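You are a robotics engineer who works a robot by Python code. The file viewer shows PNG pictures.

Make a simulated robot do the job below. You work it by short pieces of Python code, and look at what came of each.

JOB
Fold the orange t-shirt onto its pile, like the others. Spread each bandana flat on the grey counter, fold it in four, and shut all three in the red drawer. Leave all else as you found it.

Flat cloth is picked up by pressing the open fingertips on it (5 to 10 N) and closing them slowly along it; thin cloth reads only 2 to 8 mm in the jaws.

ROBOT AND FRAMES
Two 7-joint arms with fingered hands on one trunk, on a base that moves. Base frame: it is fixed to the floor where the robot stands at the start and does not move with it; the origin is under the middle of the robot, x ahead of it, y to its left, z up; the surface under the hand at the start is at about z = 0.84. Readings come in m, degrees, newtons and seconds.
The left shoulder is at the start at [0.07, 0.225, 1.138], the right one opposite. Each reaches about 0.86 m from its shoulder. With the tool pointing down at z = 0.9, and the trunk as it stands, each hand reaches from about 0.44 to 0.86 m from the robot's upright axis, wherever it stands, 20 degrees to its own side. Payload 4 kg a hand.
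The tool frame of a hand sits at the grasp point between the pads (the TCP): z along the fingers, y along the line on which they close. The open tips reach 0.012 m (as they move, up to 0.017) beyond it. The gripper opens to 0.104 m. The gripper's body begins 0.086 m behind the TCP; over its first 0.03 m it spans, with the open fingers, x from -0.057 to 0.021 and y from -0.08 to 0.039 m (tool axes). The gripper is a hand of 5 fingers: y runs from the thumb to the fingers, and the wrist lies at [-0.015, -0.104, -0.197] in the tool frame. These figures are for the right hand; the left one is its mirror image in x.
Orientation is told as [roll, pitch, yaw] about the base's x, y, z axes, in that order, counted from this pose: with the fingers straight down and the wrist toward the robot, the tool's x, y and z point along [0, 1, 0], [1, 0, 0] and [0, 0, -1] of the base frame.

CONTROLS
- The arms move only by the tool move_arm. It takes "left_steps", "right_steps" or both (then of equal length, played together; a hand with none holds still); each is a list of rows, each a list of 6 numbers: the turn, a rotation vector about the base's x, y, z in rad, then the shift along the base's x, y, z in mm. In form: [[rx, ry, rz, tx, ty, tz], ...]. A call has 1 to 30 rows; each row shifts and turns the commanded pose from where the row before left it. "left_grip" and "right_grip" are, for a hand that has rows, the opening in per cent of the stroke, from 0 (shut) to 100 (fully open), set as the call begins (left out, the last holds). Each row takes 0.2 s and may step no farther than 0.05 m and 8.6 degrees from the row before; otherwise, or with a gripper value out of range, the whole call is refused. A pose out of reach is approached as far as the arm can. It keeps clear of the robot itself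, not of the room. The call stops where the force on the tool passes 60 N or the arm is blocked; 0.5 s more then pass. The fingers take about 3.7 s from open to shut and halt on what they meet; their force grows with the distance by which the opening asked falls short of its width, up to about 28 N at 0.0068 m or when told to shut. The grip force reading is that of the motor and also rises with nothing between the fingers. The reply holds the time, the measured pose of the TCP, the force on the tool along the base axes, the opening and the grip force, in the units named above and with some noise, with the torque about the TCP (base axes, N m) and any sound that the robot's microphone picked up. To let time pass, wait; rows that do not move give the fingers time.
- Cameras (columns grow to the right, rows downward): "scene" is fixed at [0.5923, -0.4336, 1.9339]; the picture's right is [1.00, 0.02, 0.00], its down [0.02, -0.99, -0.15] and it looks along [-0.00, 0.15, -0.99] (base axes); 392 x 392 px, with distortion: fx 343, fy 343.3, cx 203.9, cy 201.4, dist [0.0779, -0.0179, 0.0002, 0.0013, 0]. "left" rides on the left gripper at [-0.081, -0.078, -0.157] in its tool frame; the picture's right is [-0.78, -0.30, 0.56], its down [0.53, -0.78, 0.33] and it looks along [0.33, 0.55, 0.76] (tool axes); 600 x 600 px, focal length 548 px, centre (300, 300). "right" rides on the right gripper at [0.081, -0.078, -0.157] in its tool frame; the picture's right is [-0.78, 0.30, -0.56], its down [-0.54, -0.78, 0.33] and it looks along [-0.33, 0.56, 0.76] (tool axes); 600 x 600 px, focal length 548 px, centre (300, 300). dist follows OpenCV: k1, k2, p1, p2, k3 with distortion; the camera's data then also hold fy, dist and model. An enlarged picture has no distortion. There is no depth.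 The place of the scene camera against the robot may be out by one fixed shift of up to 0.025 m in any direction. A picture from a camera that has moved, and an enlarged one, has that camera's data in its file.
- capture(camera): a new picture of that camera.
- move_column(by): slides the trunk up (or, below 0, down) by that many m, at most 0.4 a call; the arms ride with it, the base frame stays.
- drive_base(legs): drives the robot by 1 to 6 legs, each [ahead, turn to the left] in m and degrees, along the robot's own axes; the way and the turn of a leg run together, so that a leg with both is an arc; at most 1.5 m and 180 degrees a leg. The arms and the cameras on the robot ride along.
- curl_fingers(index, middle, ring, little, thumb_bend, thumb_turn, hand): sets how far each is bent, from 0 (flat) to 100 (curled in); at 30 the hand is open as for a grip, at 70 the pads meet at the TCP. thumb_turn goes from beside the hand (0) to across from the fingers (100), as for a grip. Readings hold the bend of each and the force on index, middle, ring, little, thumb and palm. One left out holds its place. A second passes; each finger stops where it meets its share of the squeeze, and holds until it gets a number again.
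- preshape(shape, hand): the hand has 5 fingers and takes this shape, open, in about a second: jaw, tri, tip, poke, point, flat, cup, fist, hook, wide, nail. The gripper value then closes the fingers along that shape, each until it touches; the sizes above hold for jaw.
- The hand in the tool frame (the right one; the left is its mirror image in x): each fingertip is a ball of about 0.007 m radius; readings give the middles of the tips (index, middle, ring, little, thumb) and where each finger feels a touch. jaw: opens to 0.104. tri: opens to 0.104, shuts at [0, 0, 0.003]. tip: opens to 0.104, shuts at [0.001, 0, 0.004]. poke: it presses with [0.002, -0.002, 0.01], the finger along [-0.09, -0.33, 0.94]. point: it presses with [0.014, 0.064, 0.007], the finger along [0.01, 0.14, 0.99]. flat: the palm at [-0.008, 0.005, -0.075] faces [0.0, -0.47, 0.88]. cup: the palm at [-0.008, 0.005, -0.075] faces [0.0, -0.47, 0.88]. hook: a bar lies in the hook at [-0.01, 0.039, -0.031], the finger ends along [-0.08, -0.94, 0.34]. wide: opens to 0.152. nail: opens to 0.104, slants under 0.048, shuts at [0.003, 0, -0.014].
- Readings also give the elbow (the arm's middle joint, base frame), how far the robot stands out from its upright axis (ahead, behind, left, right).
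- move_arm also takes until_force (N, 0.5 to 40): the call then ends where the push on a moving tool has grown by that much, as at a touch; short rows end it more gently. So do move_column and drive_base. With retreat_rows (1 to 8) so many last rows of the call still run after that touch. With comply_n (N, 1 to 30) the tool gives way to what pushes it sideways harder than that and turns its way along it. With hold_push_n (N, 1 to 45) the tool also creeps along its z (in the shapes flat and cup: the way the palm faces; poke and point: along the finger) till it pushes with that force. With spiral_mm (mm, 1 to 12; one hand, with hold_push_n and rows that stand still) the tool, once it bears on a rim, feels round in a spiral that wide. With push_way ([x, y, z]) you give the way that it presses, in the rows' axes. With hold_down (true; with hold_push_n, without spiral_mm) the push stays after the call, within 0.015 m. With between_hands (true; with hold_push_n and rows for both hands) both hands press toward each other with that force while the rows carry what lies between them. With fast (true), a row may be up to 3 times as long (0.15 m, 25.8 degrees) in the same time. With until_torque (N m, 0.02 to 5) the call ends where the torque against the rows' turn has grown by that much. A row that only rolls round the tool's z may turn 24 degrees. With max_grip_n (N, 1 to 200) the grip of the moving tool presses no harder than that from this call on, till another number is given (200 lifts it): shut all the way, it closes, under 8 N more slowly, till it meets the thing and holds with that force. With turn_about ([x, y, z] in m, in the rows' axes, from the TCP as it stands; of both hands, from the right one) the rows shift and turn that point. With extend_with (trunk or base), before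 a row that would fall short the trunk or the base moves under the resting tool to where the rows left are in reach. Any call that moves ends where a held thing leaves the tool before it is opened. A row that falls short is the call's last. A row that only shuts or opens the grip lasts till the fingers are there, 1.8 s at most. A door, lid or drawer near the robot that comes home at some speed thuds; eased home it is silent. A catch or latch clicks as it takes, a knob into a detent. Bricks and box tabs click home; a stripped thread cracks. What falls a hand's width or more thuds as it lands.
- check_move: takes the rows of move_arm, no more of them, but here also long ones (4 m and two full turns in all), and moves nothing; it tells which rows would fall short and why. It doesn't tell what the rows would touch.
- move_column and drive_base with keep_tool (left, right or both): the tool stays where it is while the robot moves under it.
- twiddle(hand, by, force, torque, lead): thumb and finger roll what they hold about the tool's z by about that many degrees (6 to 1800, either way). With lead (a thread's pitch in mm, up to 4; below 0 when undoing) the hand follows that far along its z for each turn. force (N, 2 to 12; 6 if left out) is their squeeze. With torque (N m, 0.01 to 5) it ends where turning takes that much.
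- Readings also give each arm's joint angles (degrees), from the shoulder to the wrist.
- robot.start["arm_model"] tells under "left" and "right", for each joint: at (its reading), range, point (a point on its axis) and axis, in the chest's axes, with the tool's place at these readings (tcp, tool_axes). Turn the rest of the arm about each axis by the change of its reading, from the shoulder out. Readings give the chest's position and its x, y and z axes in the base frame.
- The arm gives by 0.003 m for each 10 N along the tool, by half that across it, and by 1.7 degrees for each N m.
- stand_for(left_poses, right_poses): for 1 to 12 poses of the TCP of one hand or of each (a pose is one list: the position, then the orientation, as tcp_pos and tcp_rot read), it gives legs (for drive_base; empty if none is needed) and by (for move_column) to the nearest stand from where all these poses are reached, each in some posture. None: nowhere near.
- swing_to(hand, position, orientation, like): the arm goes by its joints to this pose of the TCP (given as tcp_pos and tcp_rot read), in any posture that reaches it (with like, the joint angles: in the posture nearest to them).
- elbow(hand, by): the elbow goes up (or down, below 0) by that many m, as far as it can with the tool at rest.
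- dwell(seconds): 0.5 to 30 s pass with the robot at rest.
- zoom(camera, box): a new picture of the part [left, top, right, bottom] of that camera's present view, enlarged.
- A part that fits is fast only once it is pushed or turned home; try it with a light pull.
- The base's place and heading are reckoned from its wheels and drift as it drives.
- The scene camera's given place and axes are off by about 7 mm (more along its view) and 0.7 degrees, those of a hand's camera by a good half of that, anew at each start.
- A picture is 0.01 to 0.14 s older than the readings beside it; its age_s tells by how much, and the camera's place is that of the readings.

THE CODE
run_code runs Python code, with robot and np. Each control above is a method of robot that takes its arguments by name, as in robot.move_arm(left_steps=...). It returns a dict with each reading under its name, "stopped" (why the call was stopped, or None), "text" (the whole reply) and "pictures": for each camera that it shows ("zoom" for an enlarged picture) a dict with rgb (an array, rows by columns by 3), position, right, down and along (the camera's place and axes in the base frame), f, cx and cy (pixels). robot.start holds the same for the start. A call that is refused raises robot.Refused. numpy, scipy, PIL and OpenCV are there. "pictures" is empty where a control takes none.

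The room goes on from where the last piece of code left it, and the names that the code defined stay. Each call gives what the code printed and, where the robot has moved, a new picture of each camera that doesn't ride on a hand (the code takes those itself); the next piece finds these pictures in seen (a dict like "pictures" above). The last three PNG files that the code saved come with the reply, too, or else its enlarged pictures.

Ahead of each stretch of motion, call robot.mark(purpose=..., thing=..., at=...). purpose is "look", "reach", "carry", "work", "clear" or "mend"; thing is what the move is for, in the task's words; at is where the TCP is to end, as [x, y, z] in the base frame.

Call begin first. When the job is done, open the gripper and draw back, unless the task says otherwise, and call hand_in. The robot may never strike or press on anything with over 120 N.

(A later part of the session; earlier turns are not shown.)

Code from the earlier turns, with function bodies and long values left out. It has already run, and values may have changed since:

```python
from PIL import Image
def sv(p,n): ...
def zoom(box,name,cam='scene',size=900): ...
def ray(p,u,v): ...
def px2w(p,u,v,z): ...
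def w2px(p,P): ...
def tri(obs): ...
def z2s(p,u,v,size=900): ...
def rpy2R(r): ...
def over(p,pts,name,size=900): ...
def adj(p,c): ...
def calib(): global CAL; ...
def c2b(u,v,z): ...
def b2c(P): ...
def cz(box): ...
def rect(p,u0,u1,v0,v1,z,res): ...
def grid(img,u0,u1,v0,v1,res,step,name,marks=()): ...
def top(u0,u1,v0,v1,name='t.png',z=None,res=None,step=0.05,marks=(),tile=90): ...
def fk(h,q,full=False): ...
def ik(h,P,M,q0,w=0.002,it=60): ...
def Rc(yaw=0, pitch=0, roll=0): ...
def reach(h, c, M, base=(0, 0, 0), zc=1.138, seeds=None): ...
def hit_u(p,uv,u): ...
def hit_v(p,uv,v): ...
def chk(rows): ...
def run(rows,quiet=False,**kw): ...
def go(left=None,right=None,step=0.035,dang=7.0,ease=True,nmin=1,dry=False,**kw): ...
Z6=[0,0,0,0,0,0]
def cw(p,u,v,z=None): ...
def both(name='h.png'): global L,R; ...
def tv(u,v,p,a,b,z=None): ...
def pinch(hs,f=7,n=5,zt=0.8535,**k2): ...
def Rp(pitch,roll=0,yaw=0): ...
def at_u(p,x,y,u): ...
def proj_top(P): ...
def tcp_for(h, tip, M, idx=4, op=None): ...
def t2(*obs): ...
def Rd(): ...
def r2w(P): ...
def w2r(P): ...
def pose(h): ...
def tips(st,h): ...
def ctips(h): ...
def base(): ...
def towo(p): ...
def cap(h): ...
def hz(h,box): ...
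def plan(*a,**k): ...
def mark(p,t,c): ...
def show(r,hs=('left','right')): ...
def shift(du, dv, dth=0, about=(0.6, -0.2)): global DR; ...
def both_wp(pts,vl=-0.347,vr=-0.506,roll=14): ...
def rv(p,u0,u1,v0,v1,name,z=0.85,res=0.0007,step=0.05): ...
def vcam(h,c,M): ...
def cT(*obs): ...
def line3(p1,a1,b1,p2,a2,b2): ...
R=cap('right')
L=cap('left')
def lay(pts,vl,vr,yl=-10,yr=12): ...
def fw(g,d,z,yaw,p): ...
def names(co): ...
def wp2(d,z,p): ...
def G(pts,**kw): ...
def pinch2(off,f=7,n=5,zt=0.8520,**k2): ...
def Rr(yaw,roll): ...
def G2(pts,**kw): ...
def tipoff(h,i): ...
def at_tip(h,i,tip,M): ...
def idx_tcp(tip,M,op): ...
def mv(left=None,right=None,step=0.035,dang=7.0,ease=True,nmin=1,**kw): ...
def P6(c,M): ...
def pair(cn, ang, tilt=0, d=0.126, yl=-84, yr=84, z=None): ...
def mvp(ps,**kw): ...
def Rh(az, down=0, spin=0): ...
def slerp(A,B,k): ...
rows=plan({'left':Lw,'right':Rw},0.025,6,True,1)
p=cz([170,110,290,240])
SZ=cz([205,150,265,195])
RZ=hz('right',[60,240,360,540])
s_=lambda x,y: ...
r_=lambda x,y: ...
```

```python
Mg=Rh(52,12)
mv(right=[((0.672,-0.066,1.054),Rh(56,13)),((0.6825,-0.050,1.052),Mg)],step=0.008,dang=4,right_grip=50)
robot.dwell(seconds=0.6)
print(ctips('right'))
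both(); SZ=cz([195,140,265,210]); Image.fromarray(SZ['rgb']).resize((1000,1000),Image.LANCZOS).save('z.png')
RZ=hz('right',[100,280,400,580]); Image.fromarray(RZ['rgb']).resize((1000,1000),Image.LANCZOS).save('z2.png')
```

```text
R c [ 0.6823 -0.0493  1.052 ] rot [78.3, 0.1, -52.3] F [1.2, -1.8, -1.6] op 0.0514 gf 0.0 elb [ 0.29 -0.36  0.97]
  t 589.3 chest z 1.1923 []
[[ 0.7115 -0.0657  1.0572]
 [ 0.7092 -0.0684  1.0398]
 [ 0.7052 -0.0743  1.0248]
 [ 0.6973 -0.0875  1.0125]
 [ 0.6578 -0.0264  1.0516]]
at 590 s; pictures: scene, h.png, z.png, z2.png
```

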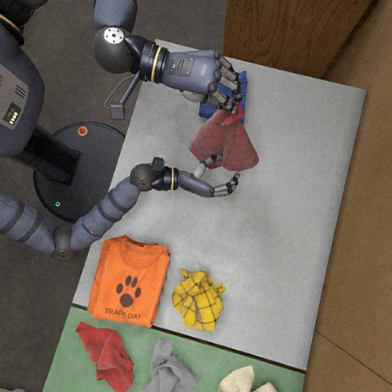

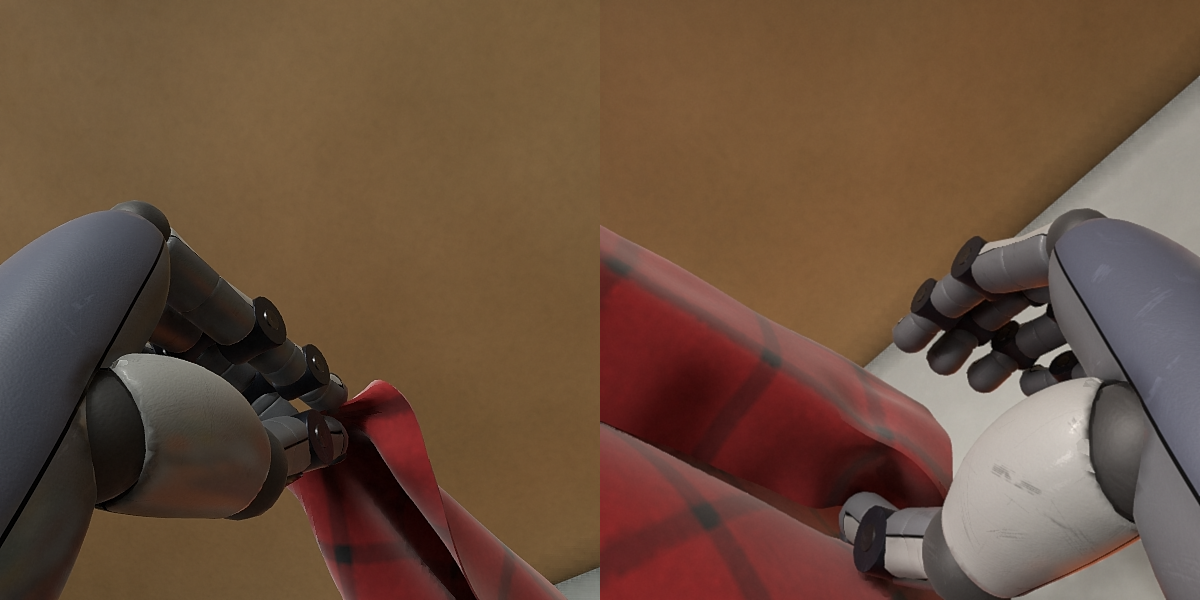

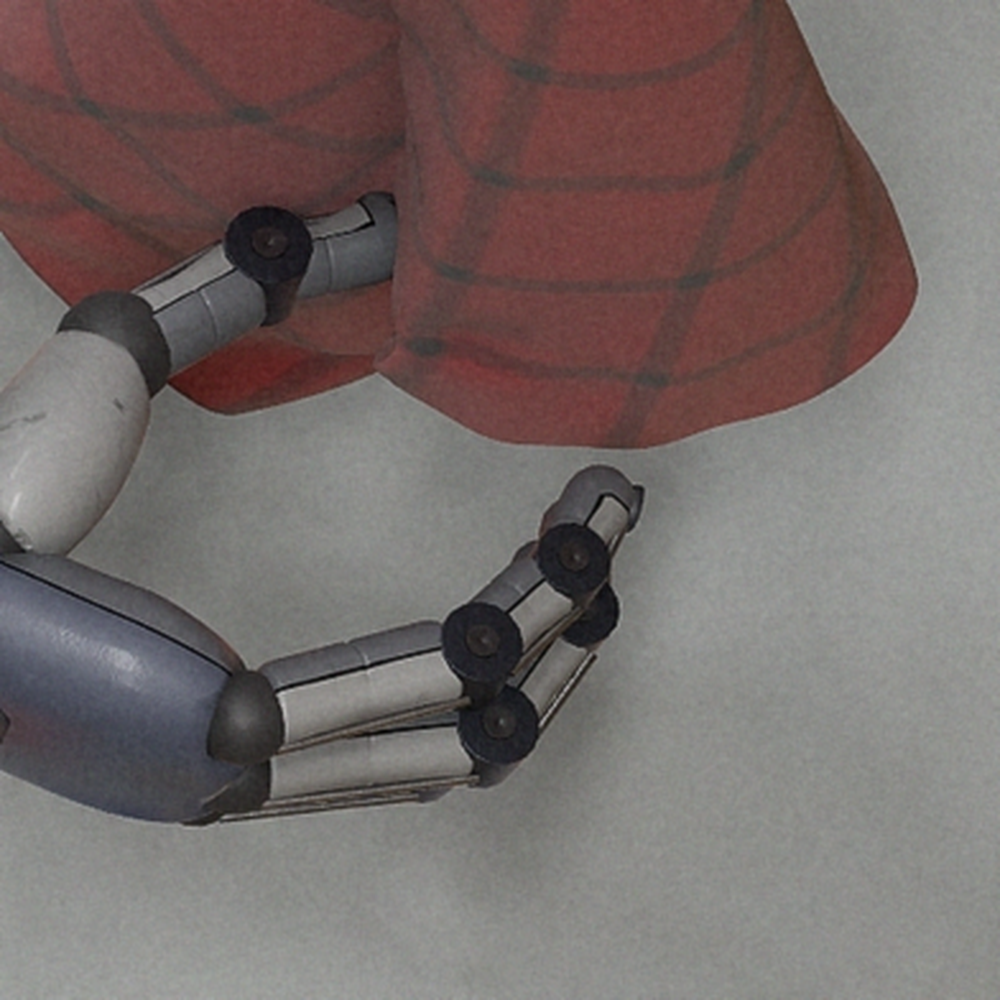

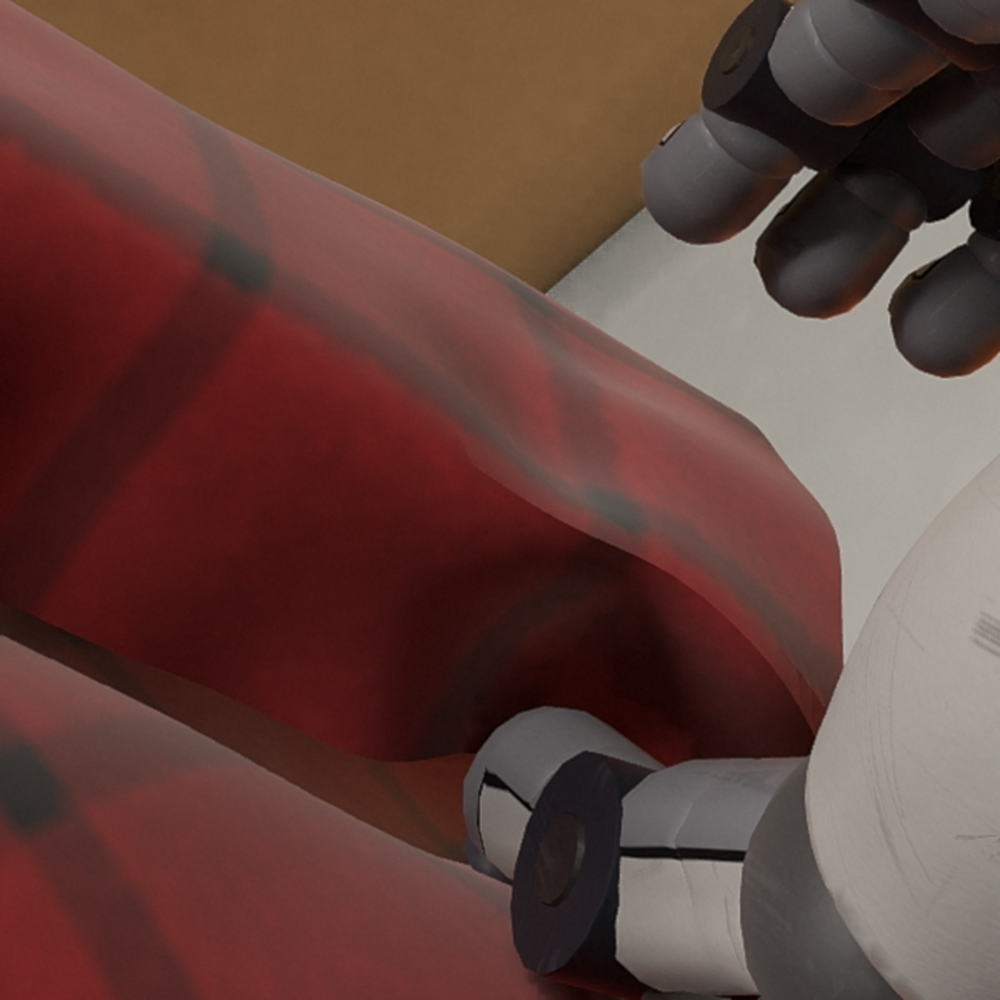

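```python
mv(right=[((0.689,-0.039,1.052),Mg)],nmin=9,ease=False,right_grip=0,max_grip_n=200,quiet=True)
show(robot.move_arm(right_steps=[Z6]*2,right_grip=0),['right']); R1_=cap('right')
mv(right=[((0.688,-0.11,1.085),Rh(52,14))],step=0.02)
both(); Image.fromarray(np.hstack([R1_['rgb'],R['rgb']])).save('h.png')
```

```text
R c [ 0.6891 -0.0394  1.0517] rot [78.0, -0.3, -52.3] F [0.7, -2.9, -2.6] op 0.0 gf 28.8 elb [ 0.3  -0.35  0.97]
  t 593.1 chest z 1.1923 []
R c [ 0.6883 -0.1104  1.0853] rot [75.9, 0.1, -52.5] F [-0.1, -0.9, -1.1] op 0.0 gf 28.7 elb [ 0.3  -0.41  1.  ]
  t 594.7 chest z 1.1923 []
at 595 s; pictures: scene, h.png
```

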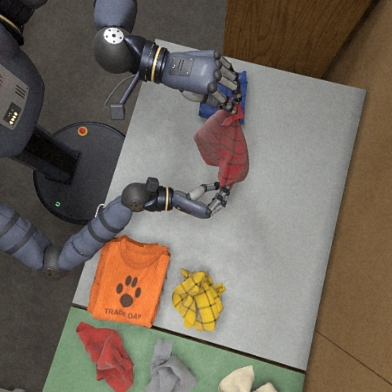

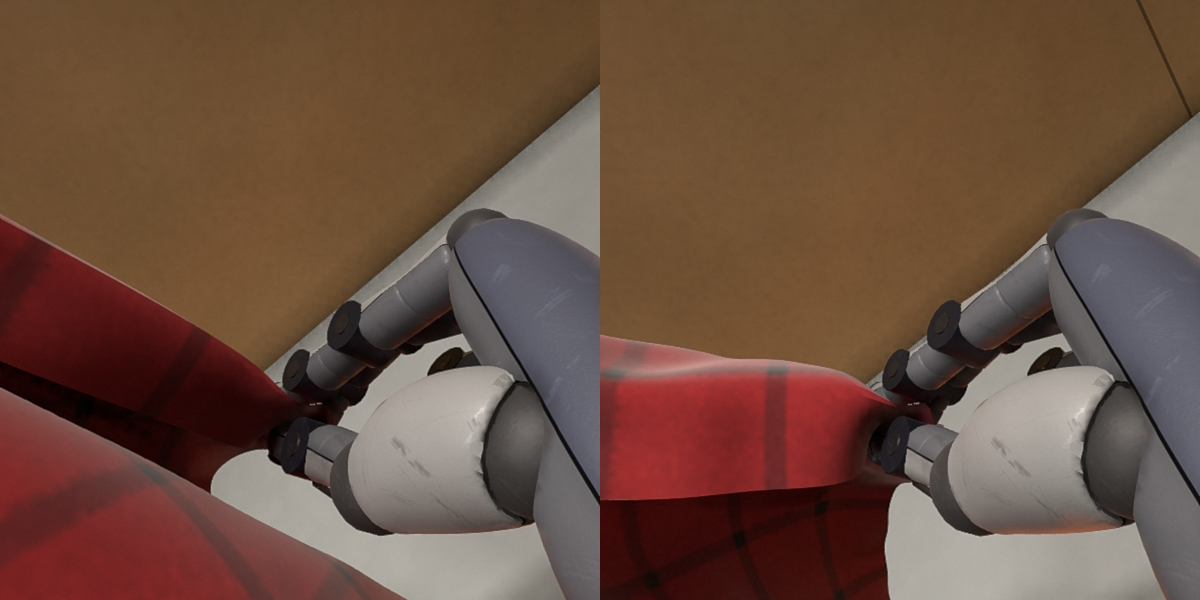

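```python
mark('work','red bandana',(0.47,-0.21,0.872))
Ma=pose('right')[1]; Mb=Rc(15,28); cl0=pose('left')[0].copy(); cl1=np.array([0.76,0.075,1.22])
Lw=[];Rw=[]
for k,ang in[(0.33,46),(0.66,69),(1,90)]:
    cl=cl0+k*(cl1-cl0); a=np.radians(ang); cr=cl+(0.272+0.011*k)*np.array([0.08*(1-k),-np.sin(a),-np.cos(a)])
    Lw.append((tuple(cl),Rc(0,45-17*k))); Rw.append((tuple(cr),slerp(Ma,Mb,k)))
mv(left=Lw,right=Rw,step=0.028)
robot.dwell(seconds=0.8)
both(); p=cz([150,100,300,250]); Image.fromarray(p['rgb']).resize((1000,1000),Image.LANCZOS).save('z.png')
```

```text
L c [0.7602 0.0746 1.2206] rot [-0.3, -28.5, -14.2] F [1.4, -1.3, -0.5] op 0.0 gf 28.5 elb [0.36 0.31 1.29]
R c [ 0.7598 -0.2079  1.2199] rot [0.0, -27.9, 0.7] F [-1.0, 0.4, -2.0] op 0.0 gf 28.1 elb [ 0.35 -0.44  1.23]
  t 598.2 chest z 1.1928 []
at 600 s; pictures: scene, h.png, z.png
```

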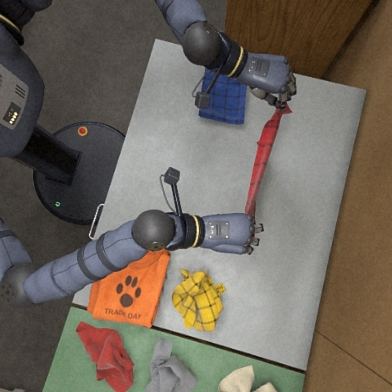

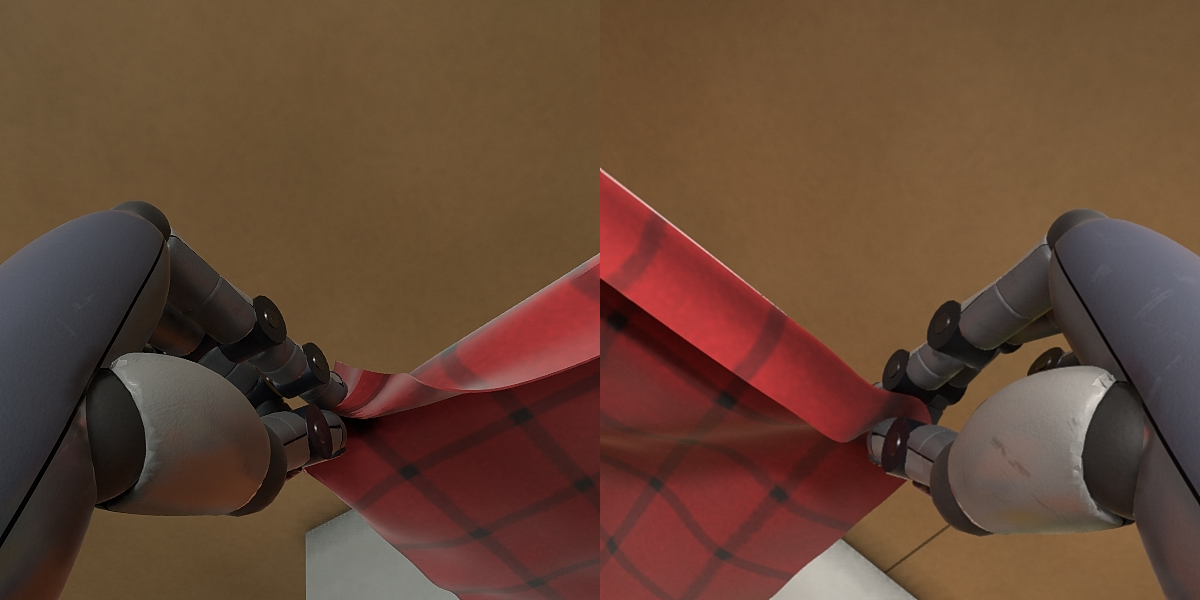

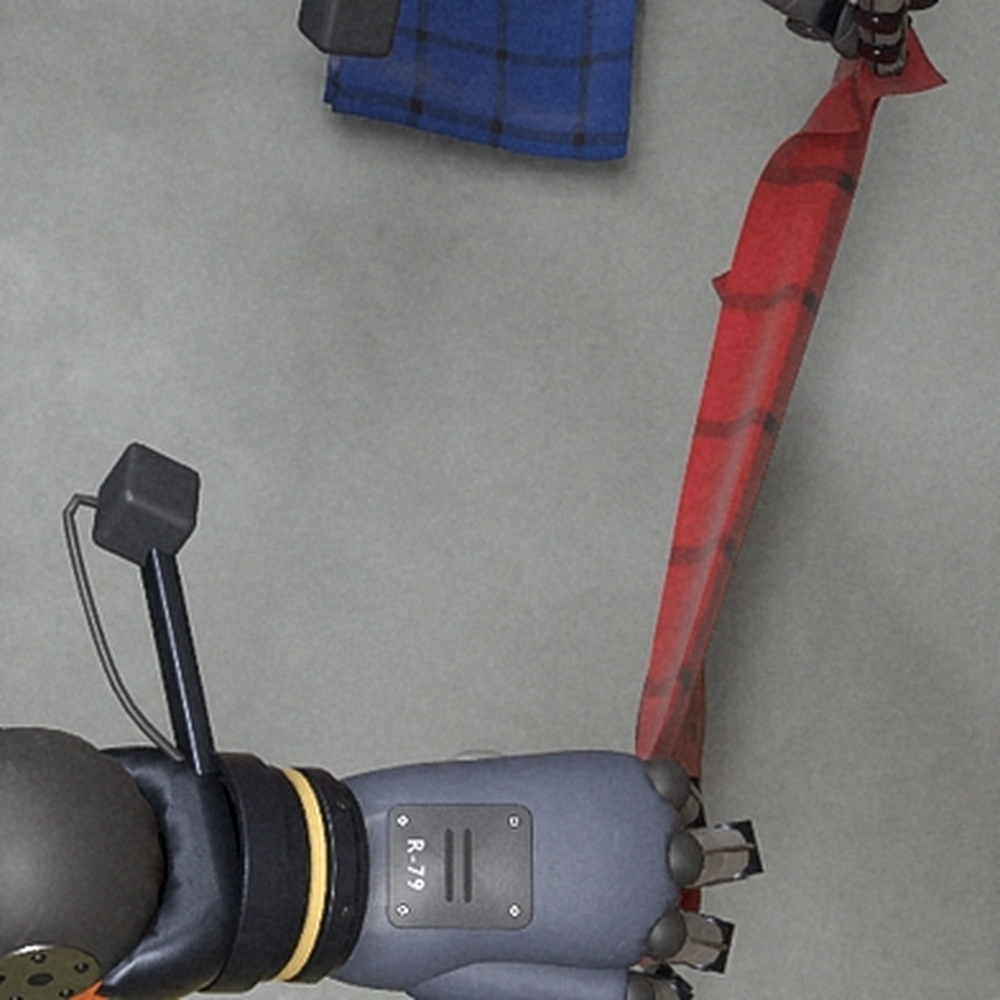

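```python
PP=[(0.755,1.14,28),(0.715,1.085,25),(0.61,0.985,14),(0.50,0.915,0),(0.44,0.89,-12)]
mv(left=[((u,0.076,z),Rc(-3,p)) for u,z,p in PP],right=[((u,-0.208,z),Rc(12,p)) for u,z,p in PP],step=0.025)
both(); top(0.30,0.80,-0.31,0.19)
```

```text
L c [0.4403 0.0767 0.8897] rot [0.3, 12.2, -17.5] F [0.6, -2.4, 0.8] op 0.0 gf 28.2 elb [0.32 0.39 1.19]
R c [ 0.4399 -0.2077  0.89  ] rot [-0.4, 11.9, -2.6] F [2.2, 3.8, -0.8] op 0.0 gf 27.7 elb [ 0.27 -0.52  1.12]
  t 607.4 chest z 1.1929 []
top: u=0.800-row*0.00050, v=0.190-col*0.00050
at 607 s; pictures: scene, h.png, t.png
```

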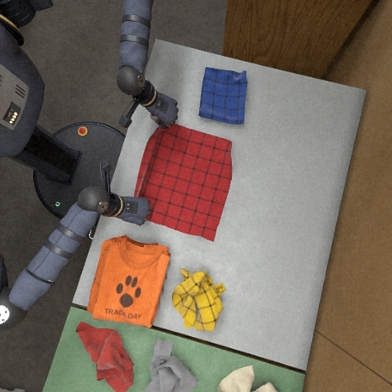

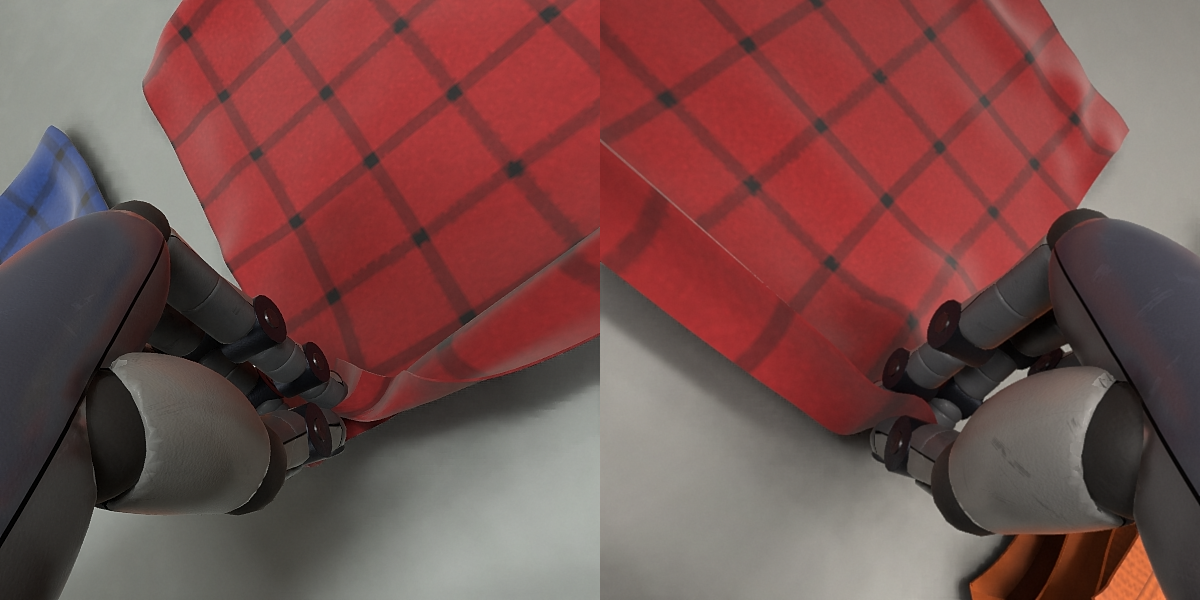

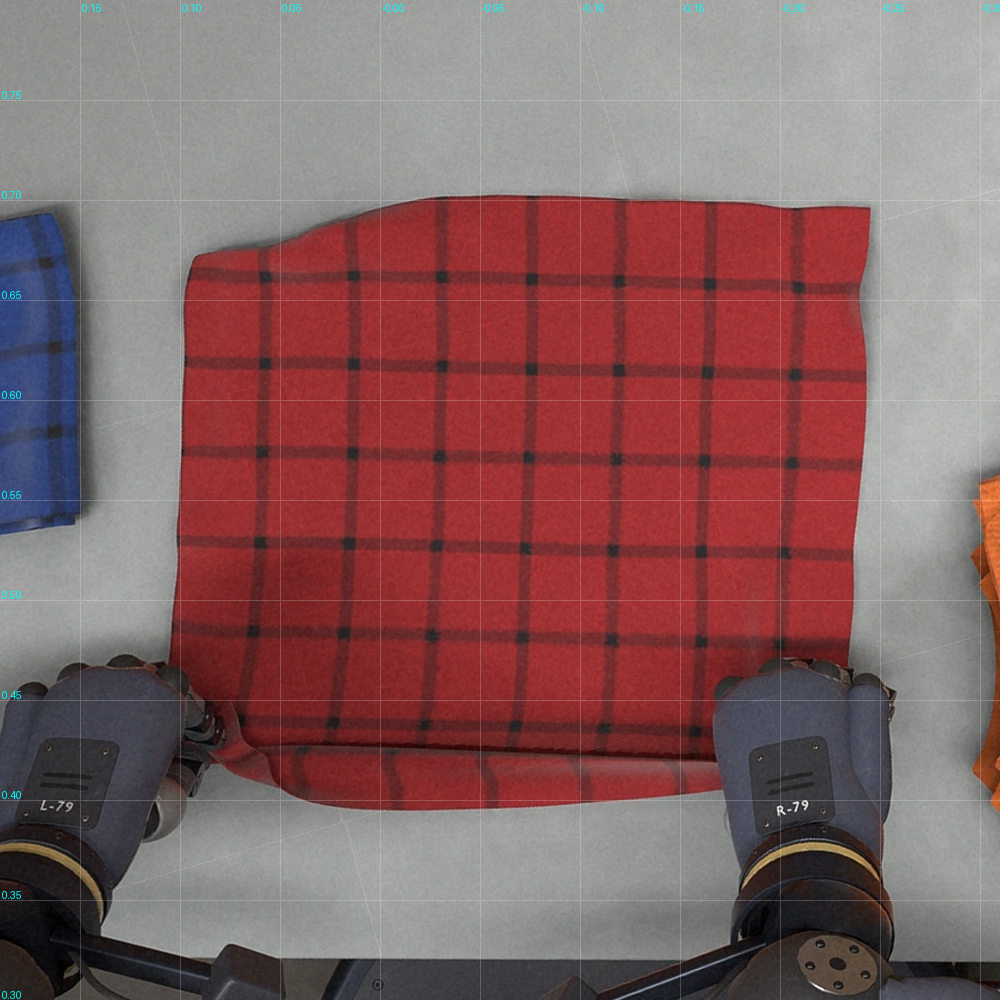

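```python
import inspect
print(pose('left'),pose('right'),base())
top(0.30,0.86,-0.56,0.40,'a_top.png')
both('a_both.png')
```

```text
(array([0.44030193, 0.07666512, 0.8897    ]), array([[ 0.30840533,  0.9301035 , -0.19948343],
       [ 0.95124127, -0.30041524,  0.0699337 ],
       [ 0.00511771, -0.2113248 , -0.9774025 ]])) (array([ 0.43993764, -0.20773685,  0.89      ]), array([[ 0.05089709,  0.97716797, -0.20628194],
       [ 0.99868054, -0.0512112 ,  0.00381994],
       [-0.00683123, -0.20620419, -0.97848514]])) (-0.0006, -0.0536, -0.4)
top: u=0.860-row*0.00096, v=0.400-col*0.00096
at 607 s; pictures: a_top.png, a_both.png
```

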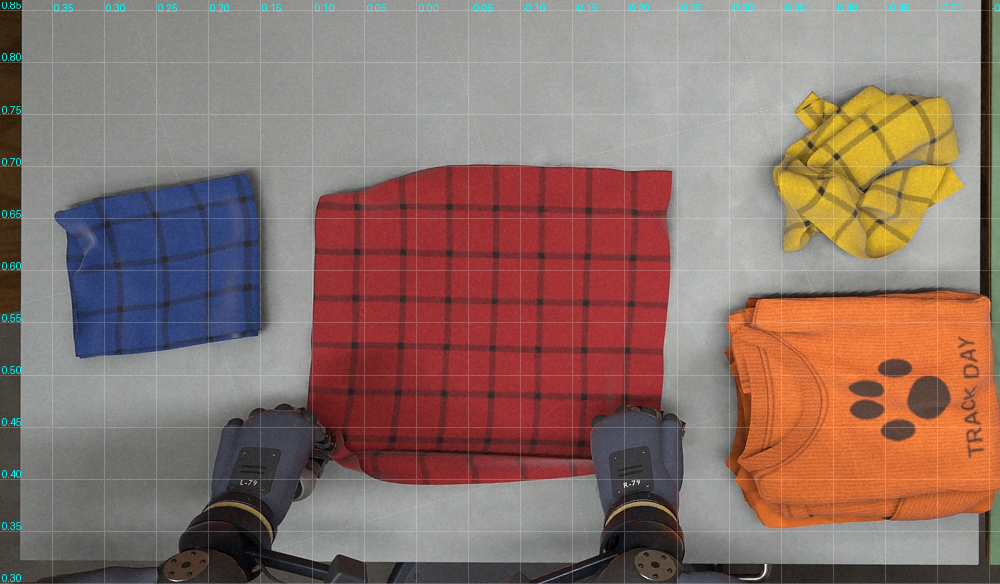

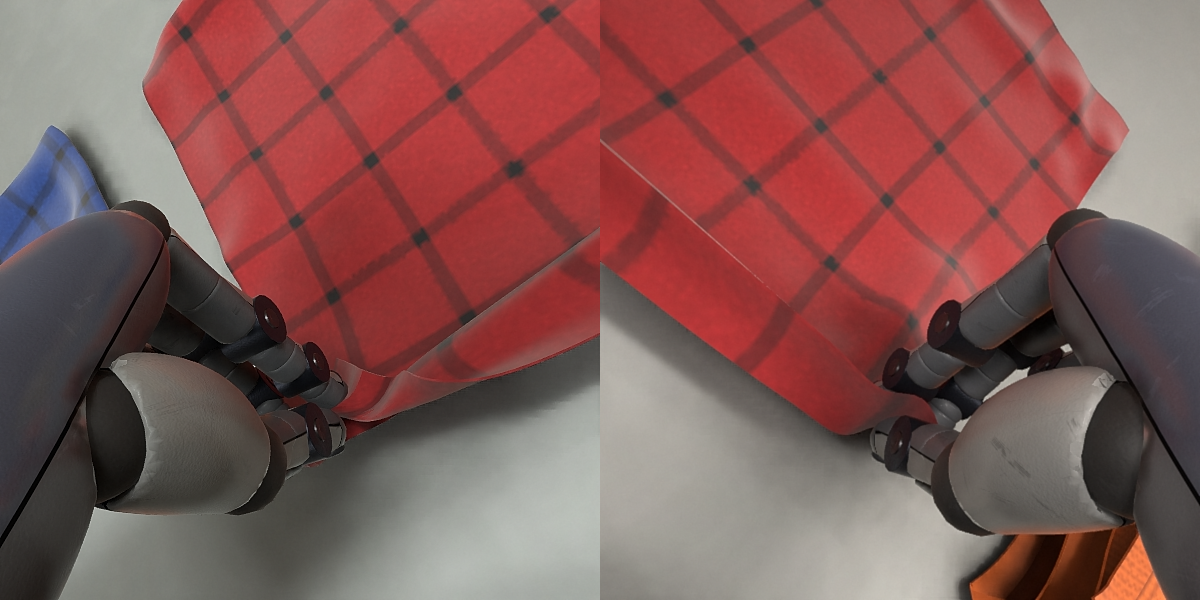

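```python
p=hz('left',[120,0,340,220]); Image.fromarray(p['rgb']).save('a_z1.png')
print([cw(L,*xy) for xy in [(327,93),(454,92),(371,160),(256,153),(143,90)]])
print([cw(R,*xy) for xy in [(528,130),(475,118),(393,212),(339,147),(287,200)]])
top(0.58,0.76,-0.06,0.14,'a_t2.png')
top(0.55,0.73,-0.28,-0.08,'a_t3.png')
```

```text
[array([0.5749, 0.0133, 0.843 ]), array([ 0.5295, -0.0288,  0.843 ]), array([0.5304, 0.015 , 0.843 ]), array([0.5776, 0.0589, 0.843 ]), array([0.671 , 0.0986, 0.843 ])]
[array([ 0.7018, -0.2442,  0.843 ]), array([ 0.6678, -0.21  ,  0.843 ]), array([ 0.5711, -0.2046,  0.843 ]), array([ 0.5721, -0.1609,  0.843 ]), array([ 0.5273, -0.1595,  0.843 ])]
top: u=0.760-row*0.00020, v=0.140-col*0.00020
top: u=0.730-row*0.00020, v=-0.080-col*0.00020
at 607 s; pictures: a_z1.png, a_t2.png, a_t3.png
```

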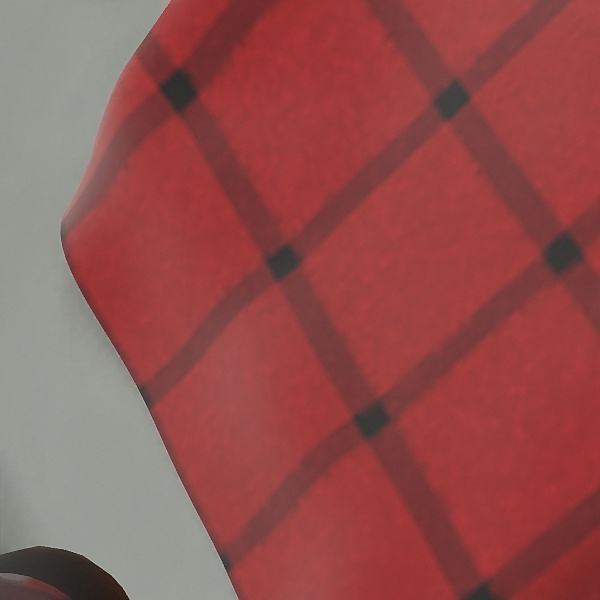

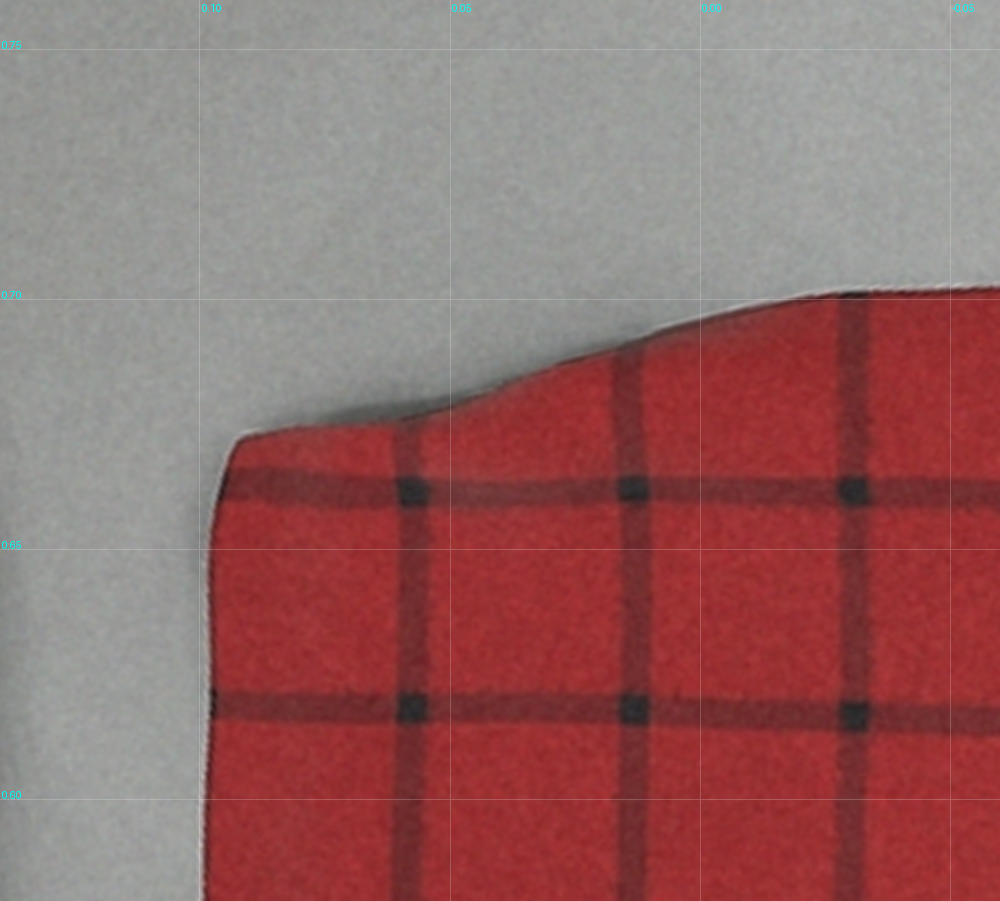

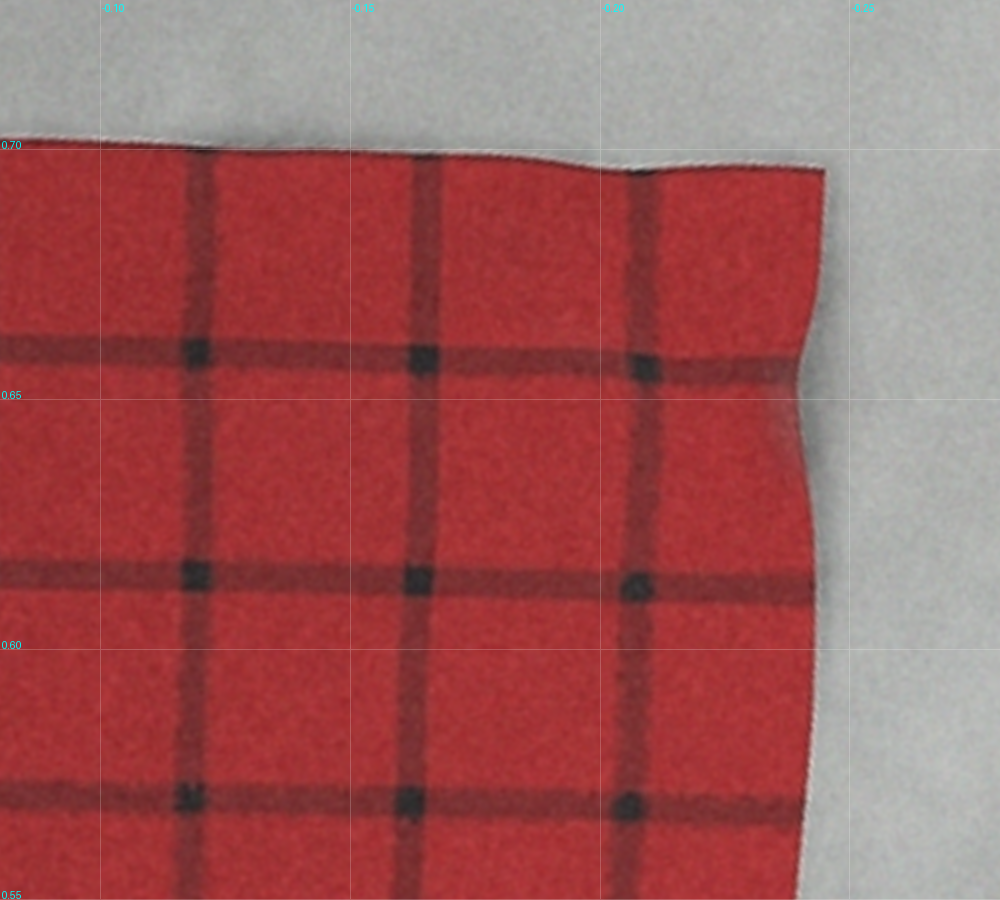

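```python
shift(-0.002,-0.001)
mark('work','red bandana',(0.36,0.076,0.872))
mv(left=[((0.398,0.076,0.874),Rc(-3,-12))],right=[((0.398,-0.209,0.874),Rc(12,-12))],step=0.02)
show(robot.drive_base(legs=[[-0.04,0]]))
print(base())
top(0.28,0.76,-0.32,0.16,'a_top.png')
both('a_both.png')
```

```text
L c [0.3978 0.0754 0.8745] rot [0.1, 12.1, -16.9] F [-0.2, -2.4, -0.3] op 0.0 gf 27.9 elb [0.32 0.39 1.18]
R c [ 0.3978 -0.209   0.8737] rot [0.2, 12.0, -2.0] F [1.5, 1.7, 0.5] op 0.0 gf 27.6 elb [ 0.26 -0.54  1.11]
  t 608.9 chest z 1.1924 []
L c [0.3564 0.0745 0.8756] rot [0.1, 11.9, -17.1] F [0.9, -0.4, -1.2] op 0.0 gf 27.9 elb [0.28 0.39 1.18]
R c [ 0.3563 -0.2094  0.8751] rot [0.1, 11.8, -2.1] F [1.2, 2.2, -0.7] op 0.0 gf 28.4 elb [ 0.22 -0.54  1.11]
  t 610.1 chest z 1.1924 []
(-0.0453, -0.0505, -0.5)
top: u=0.760-row*0.00048, v=0.160-col*0.00048
at 610 s; pictures: scene, a_top.png, a_both.png
```

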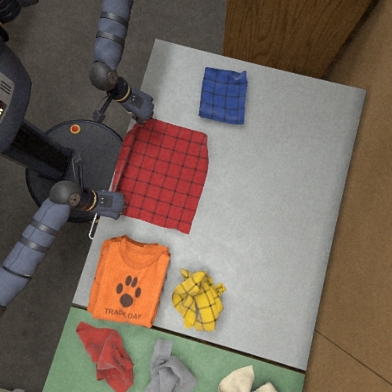

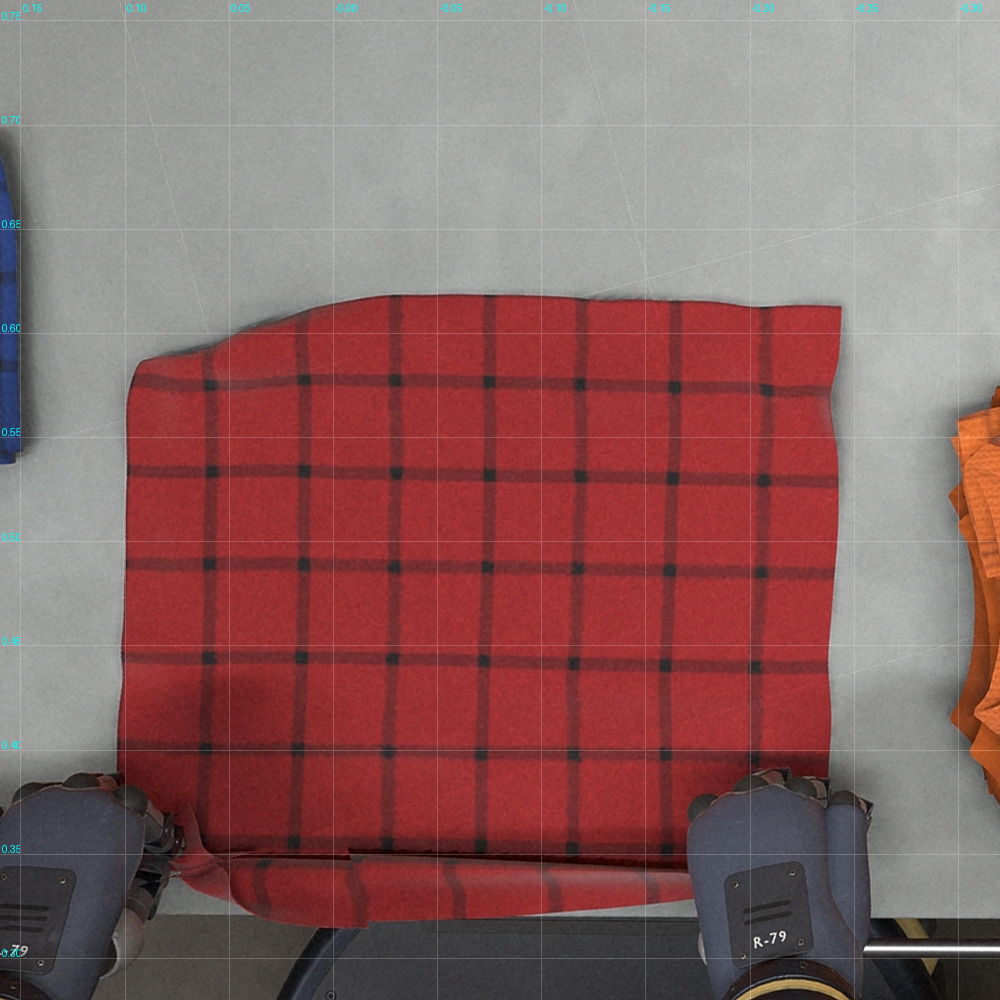

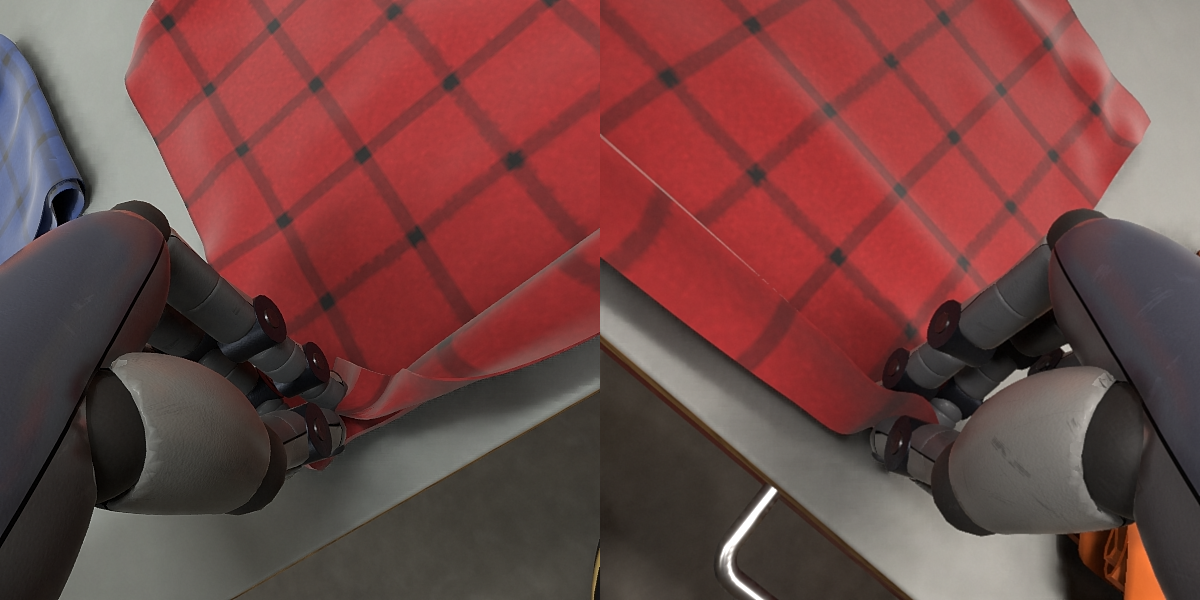

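```python
p=hz('right',[0,380,220,600]); Image.fromarray(p['rgb']).save('a_z1.png')
top(0.22,0.38,-0.40,-0.16,'a_t2.png',z=0.77)
print('edge',[cw(R,*xy,0.84) for xy in [(0,335),(100,420),(295,598)]],[cw(L,*xy,0.84) for xy in [(235,598),(450,470),(598,385)]])
for ub in (-0.045,-0.10,-0.15,-0.2):
  for zc in (1.19,1.10):
    print(ub,zc,[reach('left',(0.305,0.075,0.845),Rc(0,pt),(ub,-0.05,0),zc) for pt in (70,85)], reach('left',(0.60,0.075,0.87),Rc(0,-10),(ub,-0.05,0),zc))
print(robot.start['arm_model']['left'])
```

```text
top: u=0.380-row*0.00024, v=-0.160-col*0.00024
edge [array([ 0.3203, -0.1206,  0.84  ]), array([ 0.3202, -0.1632,  0.84  ]), array([ 0.3165, -0.2649,  0.84  ])] [array([0.3202, 0.1608, 0.84  ]), array([0.3221, 0.0523, 0.84  ]), array([ 0.3223, -0.0048,  0.84  ])]
-0.045 1.19 [(np.float64(0.0), array([  33.,   36., -119.,  112.,  -85., -113.,  108.]), array([0.17, 0.36, 0.95])), (np.float64(0.0), array([  23.,   35., -108.,   99.,   79.,  111.,  -67.]), array([0.13, 0.35, 0.93]))] (np.float64(0.0), array([ 55.,  20., -50.,  77.,  34., -83.,  39.]), array([0.29, 0.27, 1.02]))
-0.045 1.1 [(np.float64(0.0001), array([  40.,   40., -121.,  131.,  -86., -113.,   95.]), array([0.19, 0.37, 0.89])), (np.float64(0.0003), array([  34.,   39., -115.,  119.,   79.,  112.,  -81.]), array([0.17, 0.37, 0.87]))] (np.float64(0.0), array([ 64.,  21., -49.,  81.,  40., -93.,  40.]), array([0.31, 0.28, 0.97]))
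-0.1 1.19 [(np.float64(0.0001), array([ 22.,  40., -97., 110., -87., -95., 111.]), array([0.07, 0.37, 0.94])), (np.float64(0.0), array([ 23.,  35., -99.,  96.,  81., 103., -62.]), array([0.08, 0.35, 0.93]))] (np.float64(0.0), array([ 61.,  14., -50.,  58.,  35., -76.,  32.]), array([0.26, 0.24, 1.05]))
-0.1 1.1 [(np.float64(0.0), array([  34.,   44., -104.,  128.,  -81.,  -99.,   99.]), array([0.11, 0.39, 0.89])), (np.float64(0.0), array([  44.,   37., -118.,  116.,   90.,  113.,  -76.]), array([0.15, 0.36, 0.9 ]))] (np.float64(0.0), array([ 69.,  15., -50.,  62.,  40., -86.,  33.]), array([0.28, 0.24, 1.  ]))
-0.15 1.19 [(np.float64(0.0), array([  6.,  36., -68., 106., -94., -73., 113.]), array([-0.04,  0.36,  0.92])), (np.float64(0.0), array([ -2.,  26., -53.,  92.,  58.,  72., -50.]), array([-0.08,  0.31,  0.89]))] (np.float64(0.0), array([ 70.,   4., -49.,  32.,  37., -66.,  22.]), array([0.23, 0.18, 1.09]))
-0.15 1.1 [(np.float64(0.0), array([ 22.,  44., -81., 123., -80., -82., 100.]), array([0.02, 0.39, 0.87])), (np.float64(0.0002), array([ 22.,  40., -83., 111., -97., -87., 110.]), array([0.02, 0.37, 0.86]))] (np.float64(0.0), array([ 76.,   6., -50.,  38.,  40., -76.,  23.]), array([0.24, 0.2 , 1.03]))
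-0.2 1.19 [(np.float64(0.0), array([  -2.,   26.,  -46.,  100., -104.,  -53.,  117.]), array([-0.13,  0.31,  0.89])), (np.float64(0.0), array([-13., -21.,   9.,  86., -27.,  53.,   8.]), array([-0.18,  0.06,  0.88]))] (np.float64(0.0387), array([ 78.,  -5., -53.,   7.,  43., -55.,  13.]), array([0.19, 0.13, 1.13]))
-0.2 1.1 [(np.float64(0.0), array([ 13.,  38., -62., 117., -81., -66.,  99.]), array([-0.06,  0.36,  0.84])), (np.float64(0.0), array([   4.,   30.,  -51.,  105., -109.,  -62.,  118.]), array([-0.1 ,  0.33,  0.81]))] (np.float64(0.0286), array([ 81.,  -2., -41.,  19.,  31., -69.,  15.]), array([0.2 , 0.15, 1.06]))
{'at': [66.89, 6.72, -39.54, 97.18, 25.9, -115.19, 45.19], 'range': [[-66.0, 170.0], [-23.0, 147.0], [-147.0, 147.0], [2.0, 144.0], [-164.0, 164.0], [-115.0, 115.0], [-172.0, 172.0]], 'point': [[0.0698, 0.1552, 0.0001], [0.0698, 0.2252, 0.0], [0.1603, 0.2368, -0.0385], [0.3787, 0.2511, -0.115], [0.4229, 0.1882, -0.0492], [0.4765, 0.0529, 0.1033], [0.5096, 0.053, 0.0594]], 'axis': [[0.0, -1.0, 0.0002], [0.3924, 0.0001, 0.9198], [-0.9135, -0.1169, 0.3897], [-0.1668, -0.766, -0.6208], [-0.2541, 0.6417, -0.7236], [-0.5662, -0.7052, -0.4267], [-0.6014, -0.0005, 0.7989]], 'slides': [False, False, False, False, False, False, False], 'tcp': [0.5809, 0.038, -0.094], 'tool_axes': [[-0.0009, 1.0, -0.0001], [1.0, 0.0009, -0.0005], [-0.0005, -0.0001, -1.0]]}
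at 610 s; pictures: a_z1.png, a_t2.png
```

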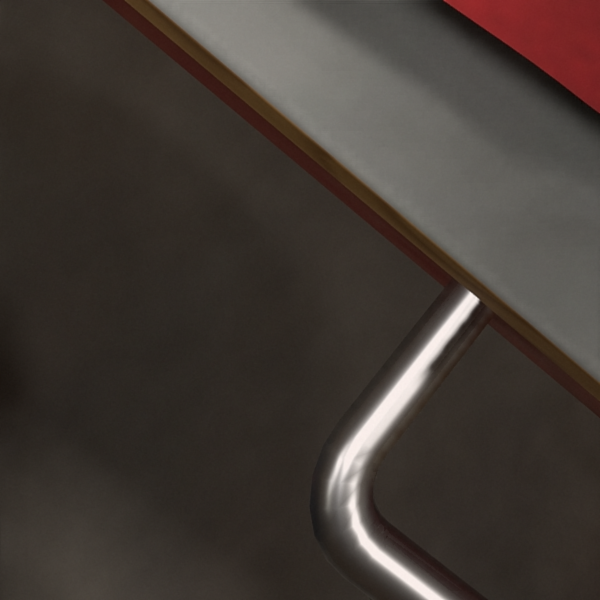

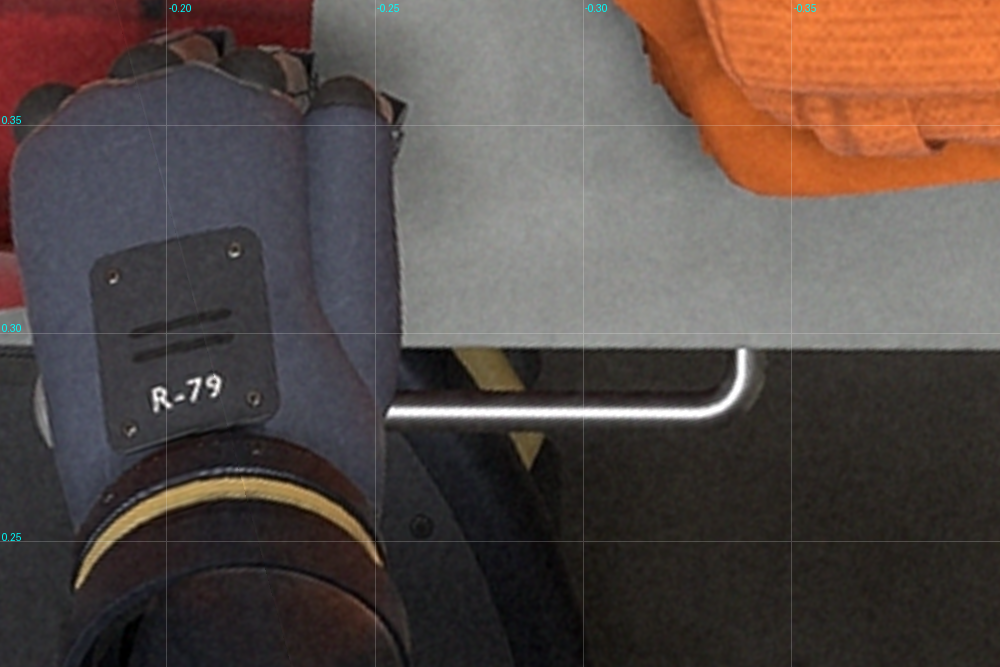

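```python
print(tv(0.281,-0.25,p,430,590,0.77))
for z in (0.76,0.77,0.78,0.79): print(z,cw(p,430,590,z),cw(p,340,500,z),cw(p,465,305,z))
mark('clear','red bandana',(0.345,0.076,0.90))
mv(left=[((0.366,0.076,0.860),Rc(-3,-6))],right=[((0.366,-0.209,0.860),Rc(10,-6))],step=0.01)
mv(left=[((0.358,0.076,0.858),Rc(-3,0))],right=[((0.358,-0.209,0.858),Rc(8,0))],nmin=7,left_grip=45,right_grip=45)
both('a_b0.png')
mv(left=[((0.355,0.076,0.90),Rc(-2,4))],right=[((0.355,-0.209,0.90),Rc(5,4))],step=0.02)
top(0.24,0.72,-0.32,0.16,'a_top.png')
both('a_both.png')
```

```text
(array([ 0.2825, -0.2489,  0.7687]), 0.0021)
0.76 [ 0.2836 -0.2512  0.76  ] [ 0.2861 -0.228   0.76  ] [ 0.3226 -0.2241  0.76  ]
0.77 [ 0.2843 -0.2471  0.77  ] [ 0.2867 -0.2247  0.77  ] [ 0.3219 -0.221   0.77  ]
0.78 [ 0.285 -0.243  0.78 ] [ 0.2873 -0.2214  0.78  ] [ 0.3212 -0.2179  0.78  ]
0.79 [ 0.2857 -0.2389  0.79  ] [ 0.2879 -0.2182  0.79  ] [ 0.3205 -0.2147  0.79  ]
L c [0.3683 0.076  0.8594] rot [0.2, 5.9, -17.0] F [0.6, -0.6, 1.3] op 0.0 gf 28.4 elb [0.28 0.39 1.16]
R c [ 0.3679 -0.2089  0.859 ] rot [0.0, 6.2, -4.2] F [0.3, 2.8, -1.4] op 0.0 gf 27.8 elb [ 0.21 -0.54  1.1 ]
  t 611.2 chest z 1.1924 []
L c [0.3582 0.0761 0.8571] rot [-0.2, 0.2, -17.5] F [1.0, 0.0, -0.8] op 0.047 gf 0.1 elb [0.27 0.39 1.15]
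R c [ 0.3586 -0.2092  0.8581] rot [0.1, 0.0, -6.5] F [0.1, -1.3, -0.4] op 0.0463 gf 0.0 elb [ 0.2  -0.54  1.09]
  t 612.9 chest z 1.1924 []
L c [0.355  0.0761 0.9002] rot [0.0, -3.7, -16.6] F [0.9, 0.9, -1.2] op 0.047 gf 0.1 elb [0.27 0.4  1.17]
R c [ 0.3546 -0.2084  0.9003] rot [0.1, -4.0, -9.2] F [1.4, 0.8, -1.5] op 0.0463 gf 0.1 elb [ 0.2  -0.54  1.1 ]
  t 614.3 chest z 1.1923 []
top: u=0.720-row*0.00048, v=0.160-col*0.00048
at 614 s; pictures: scene, a_b0.png, a_top.png, a_both.png
```

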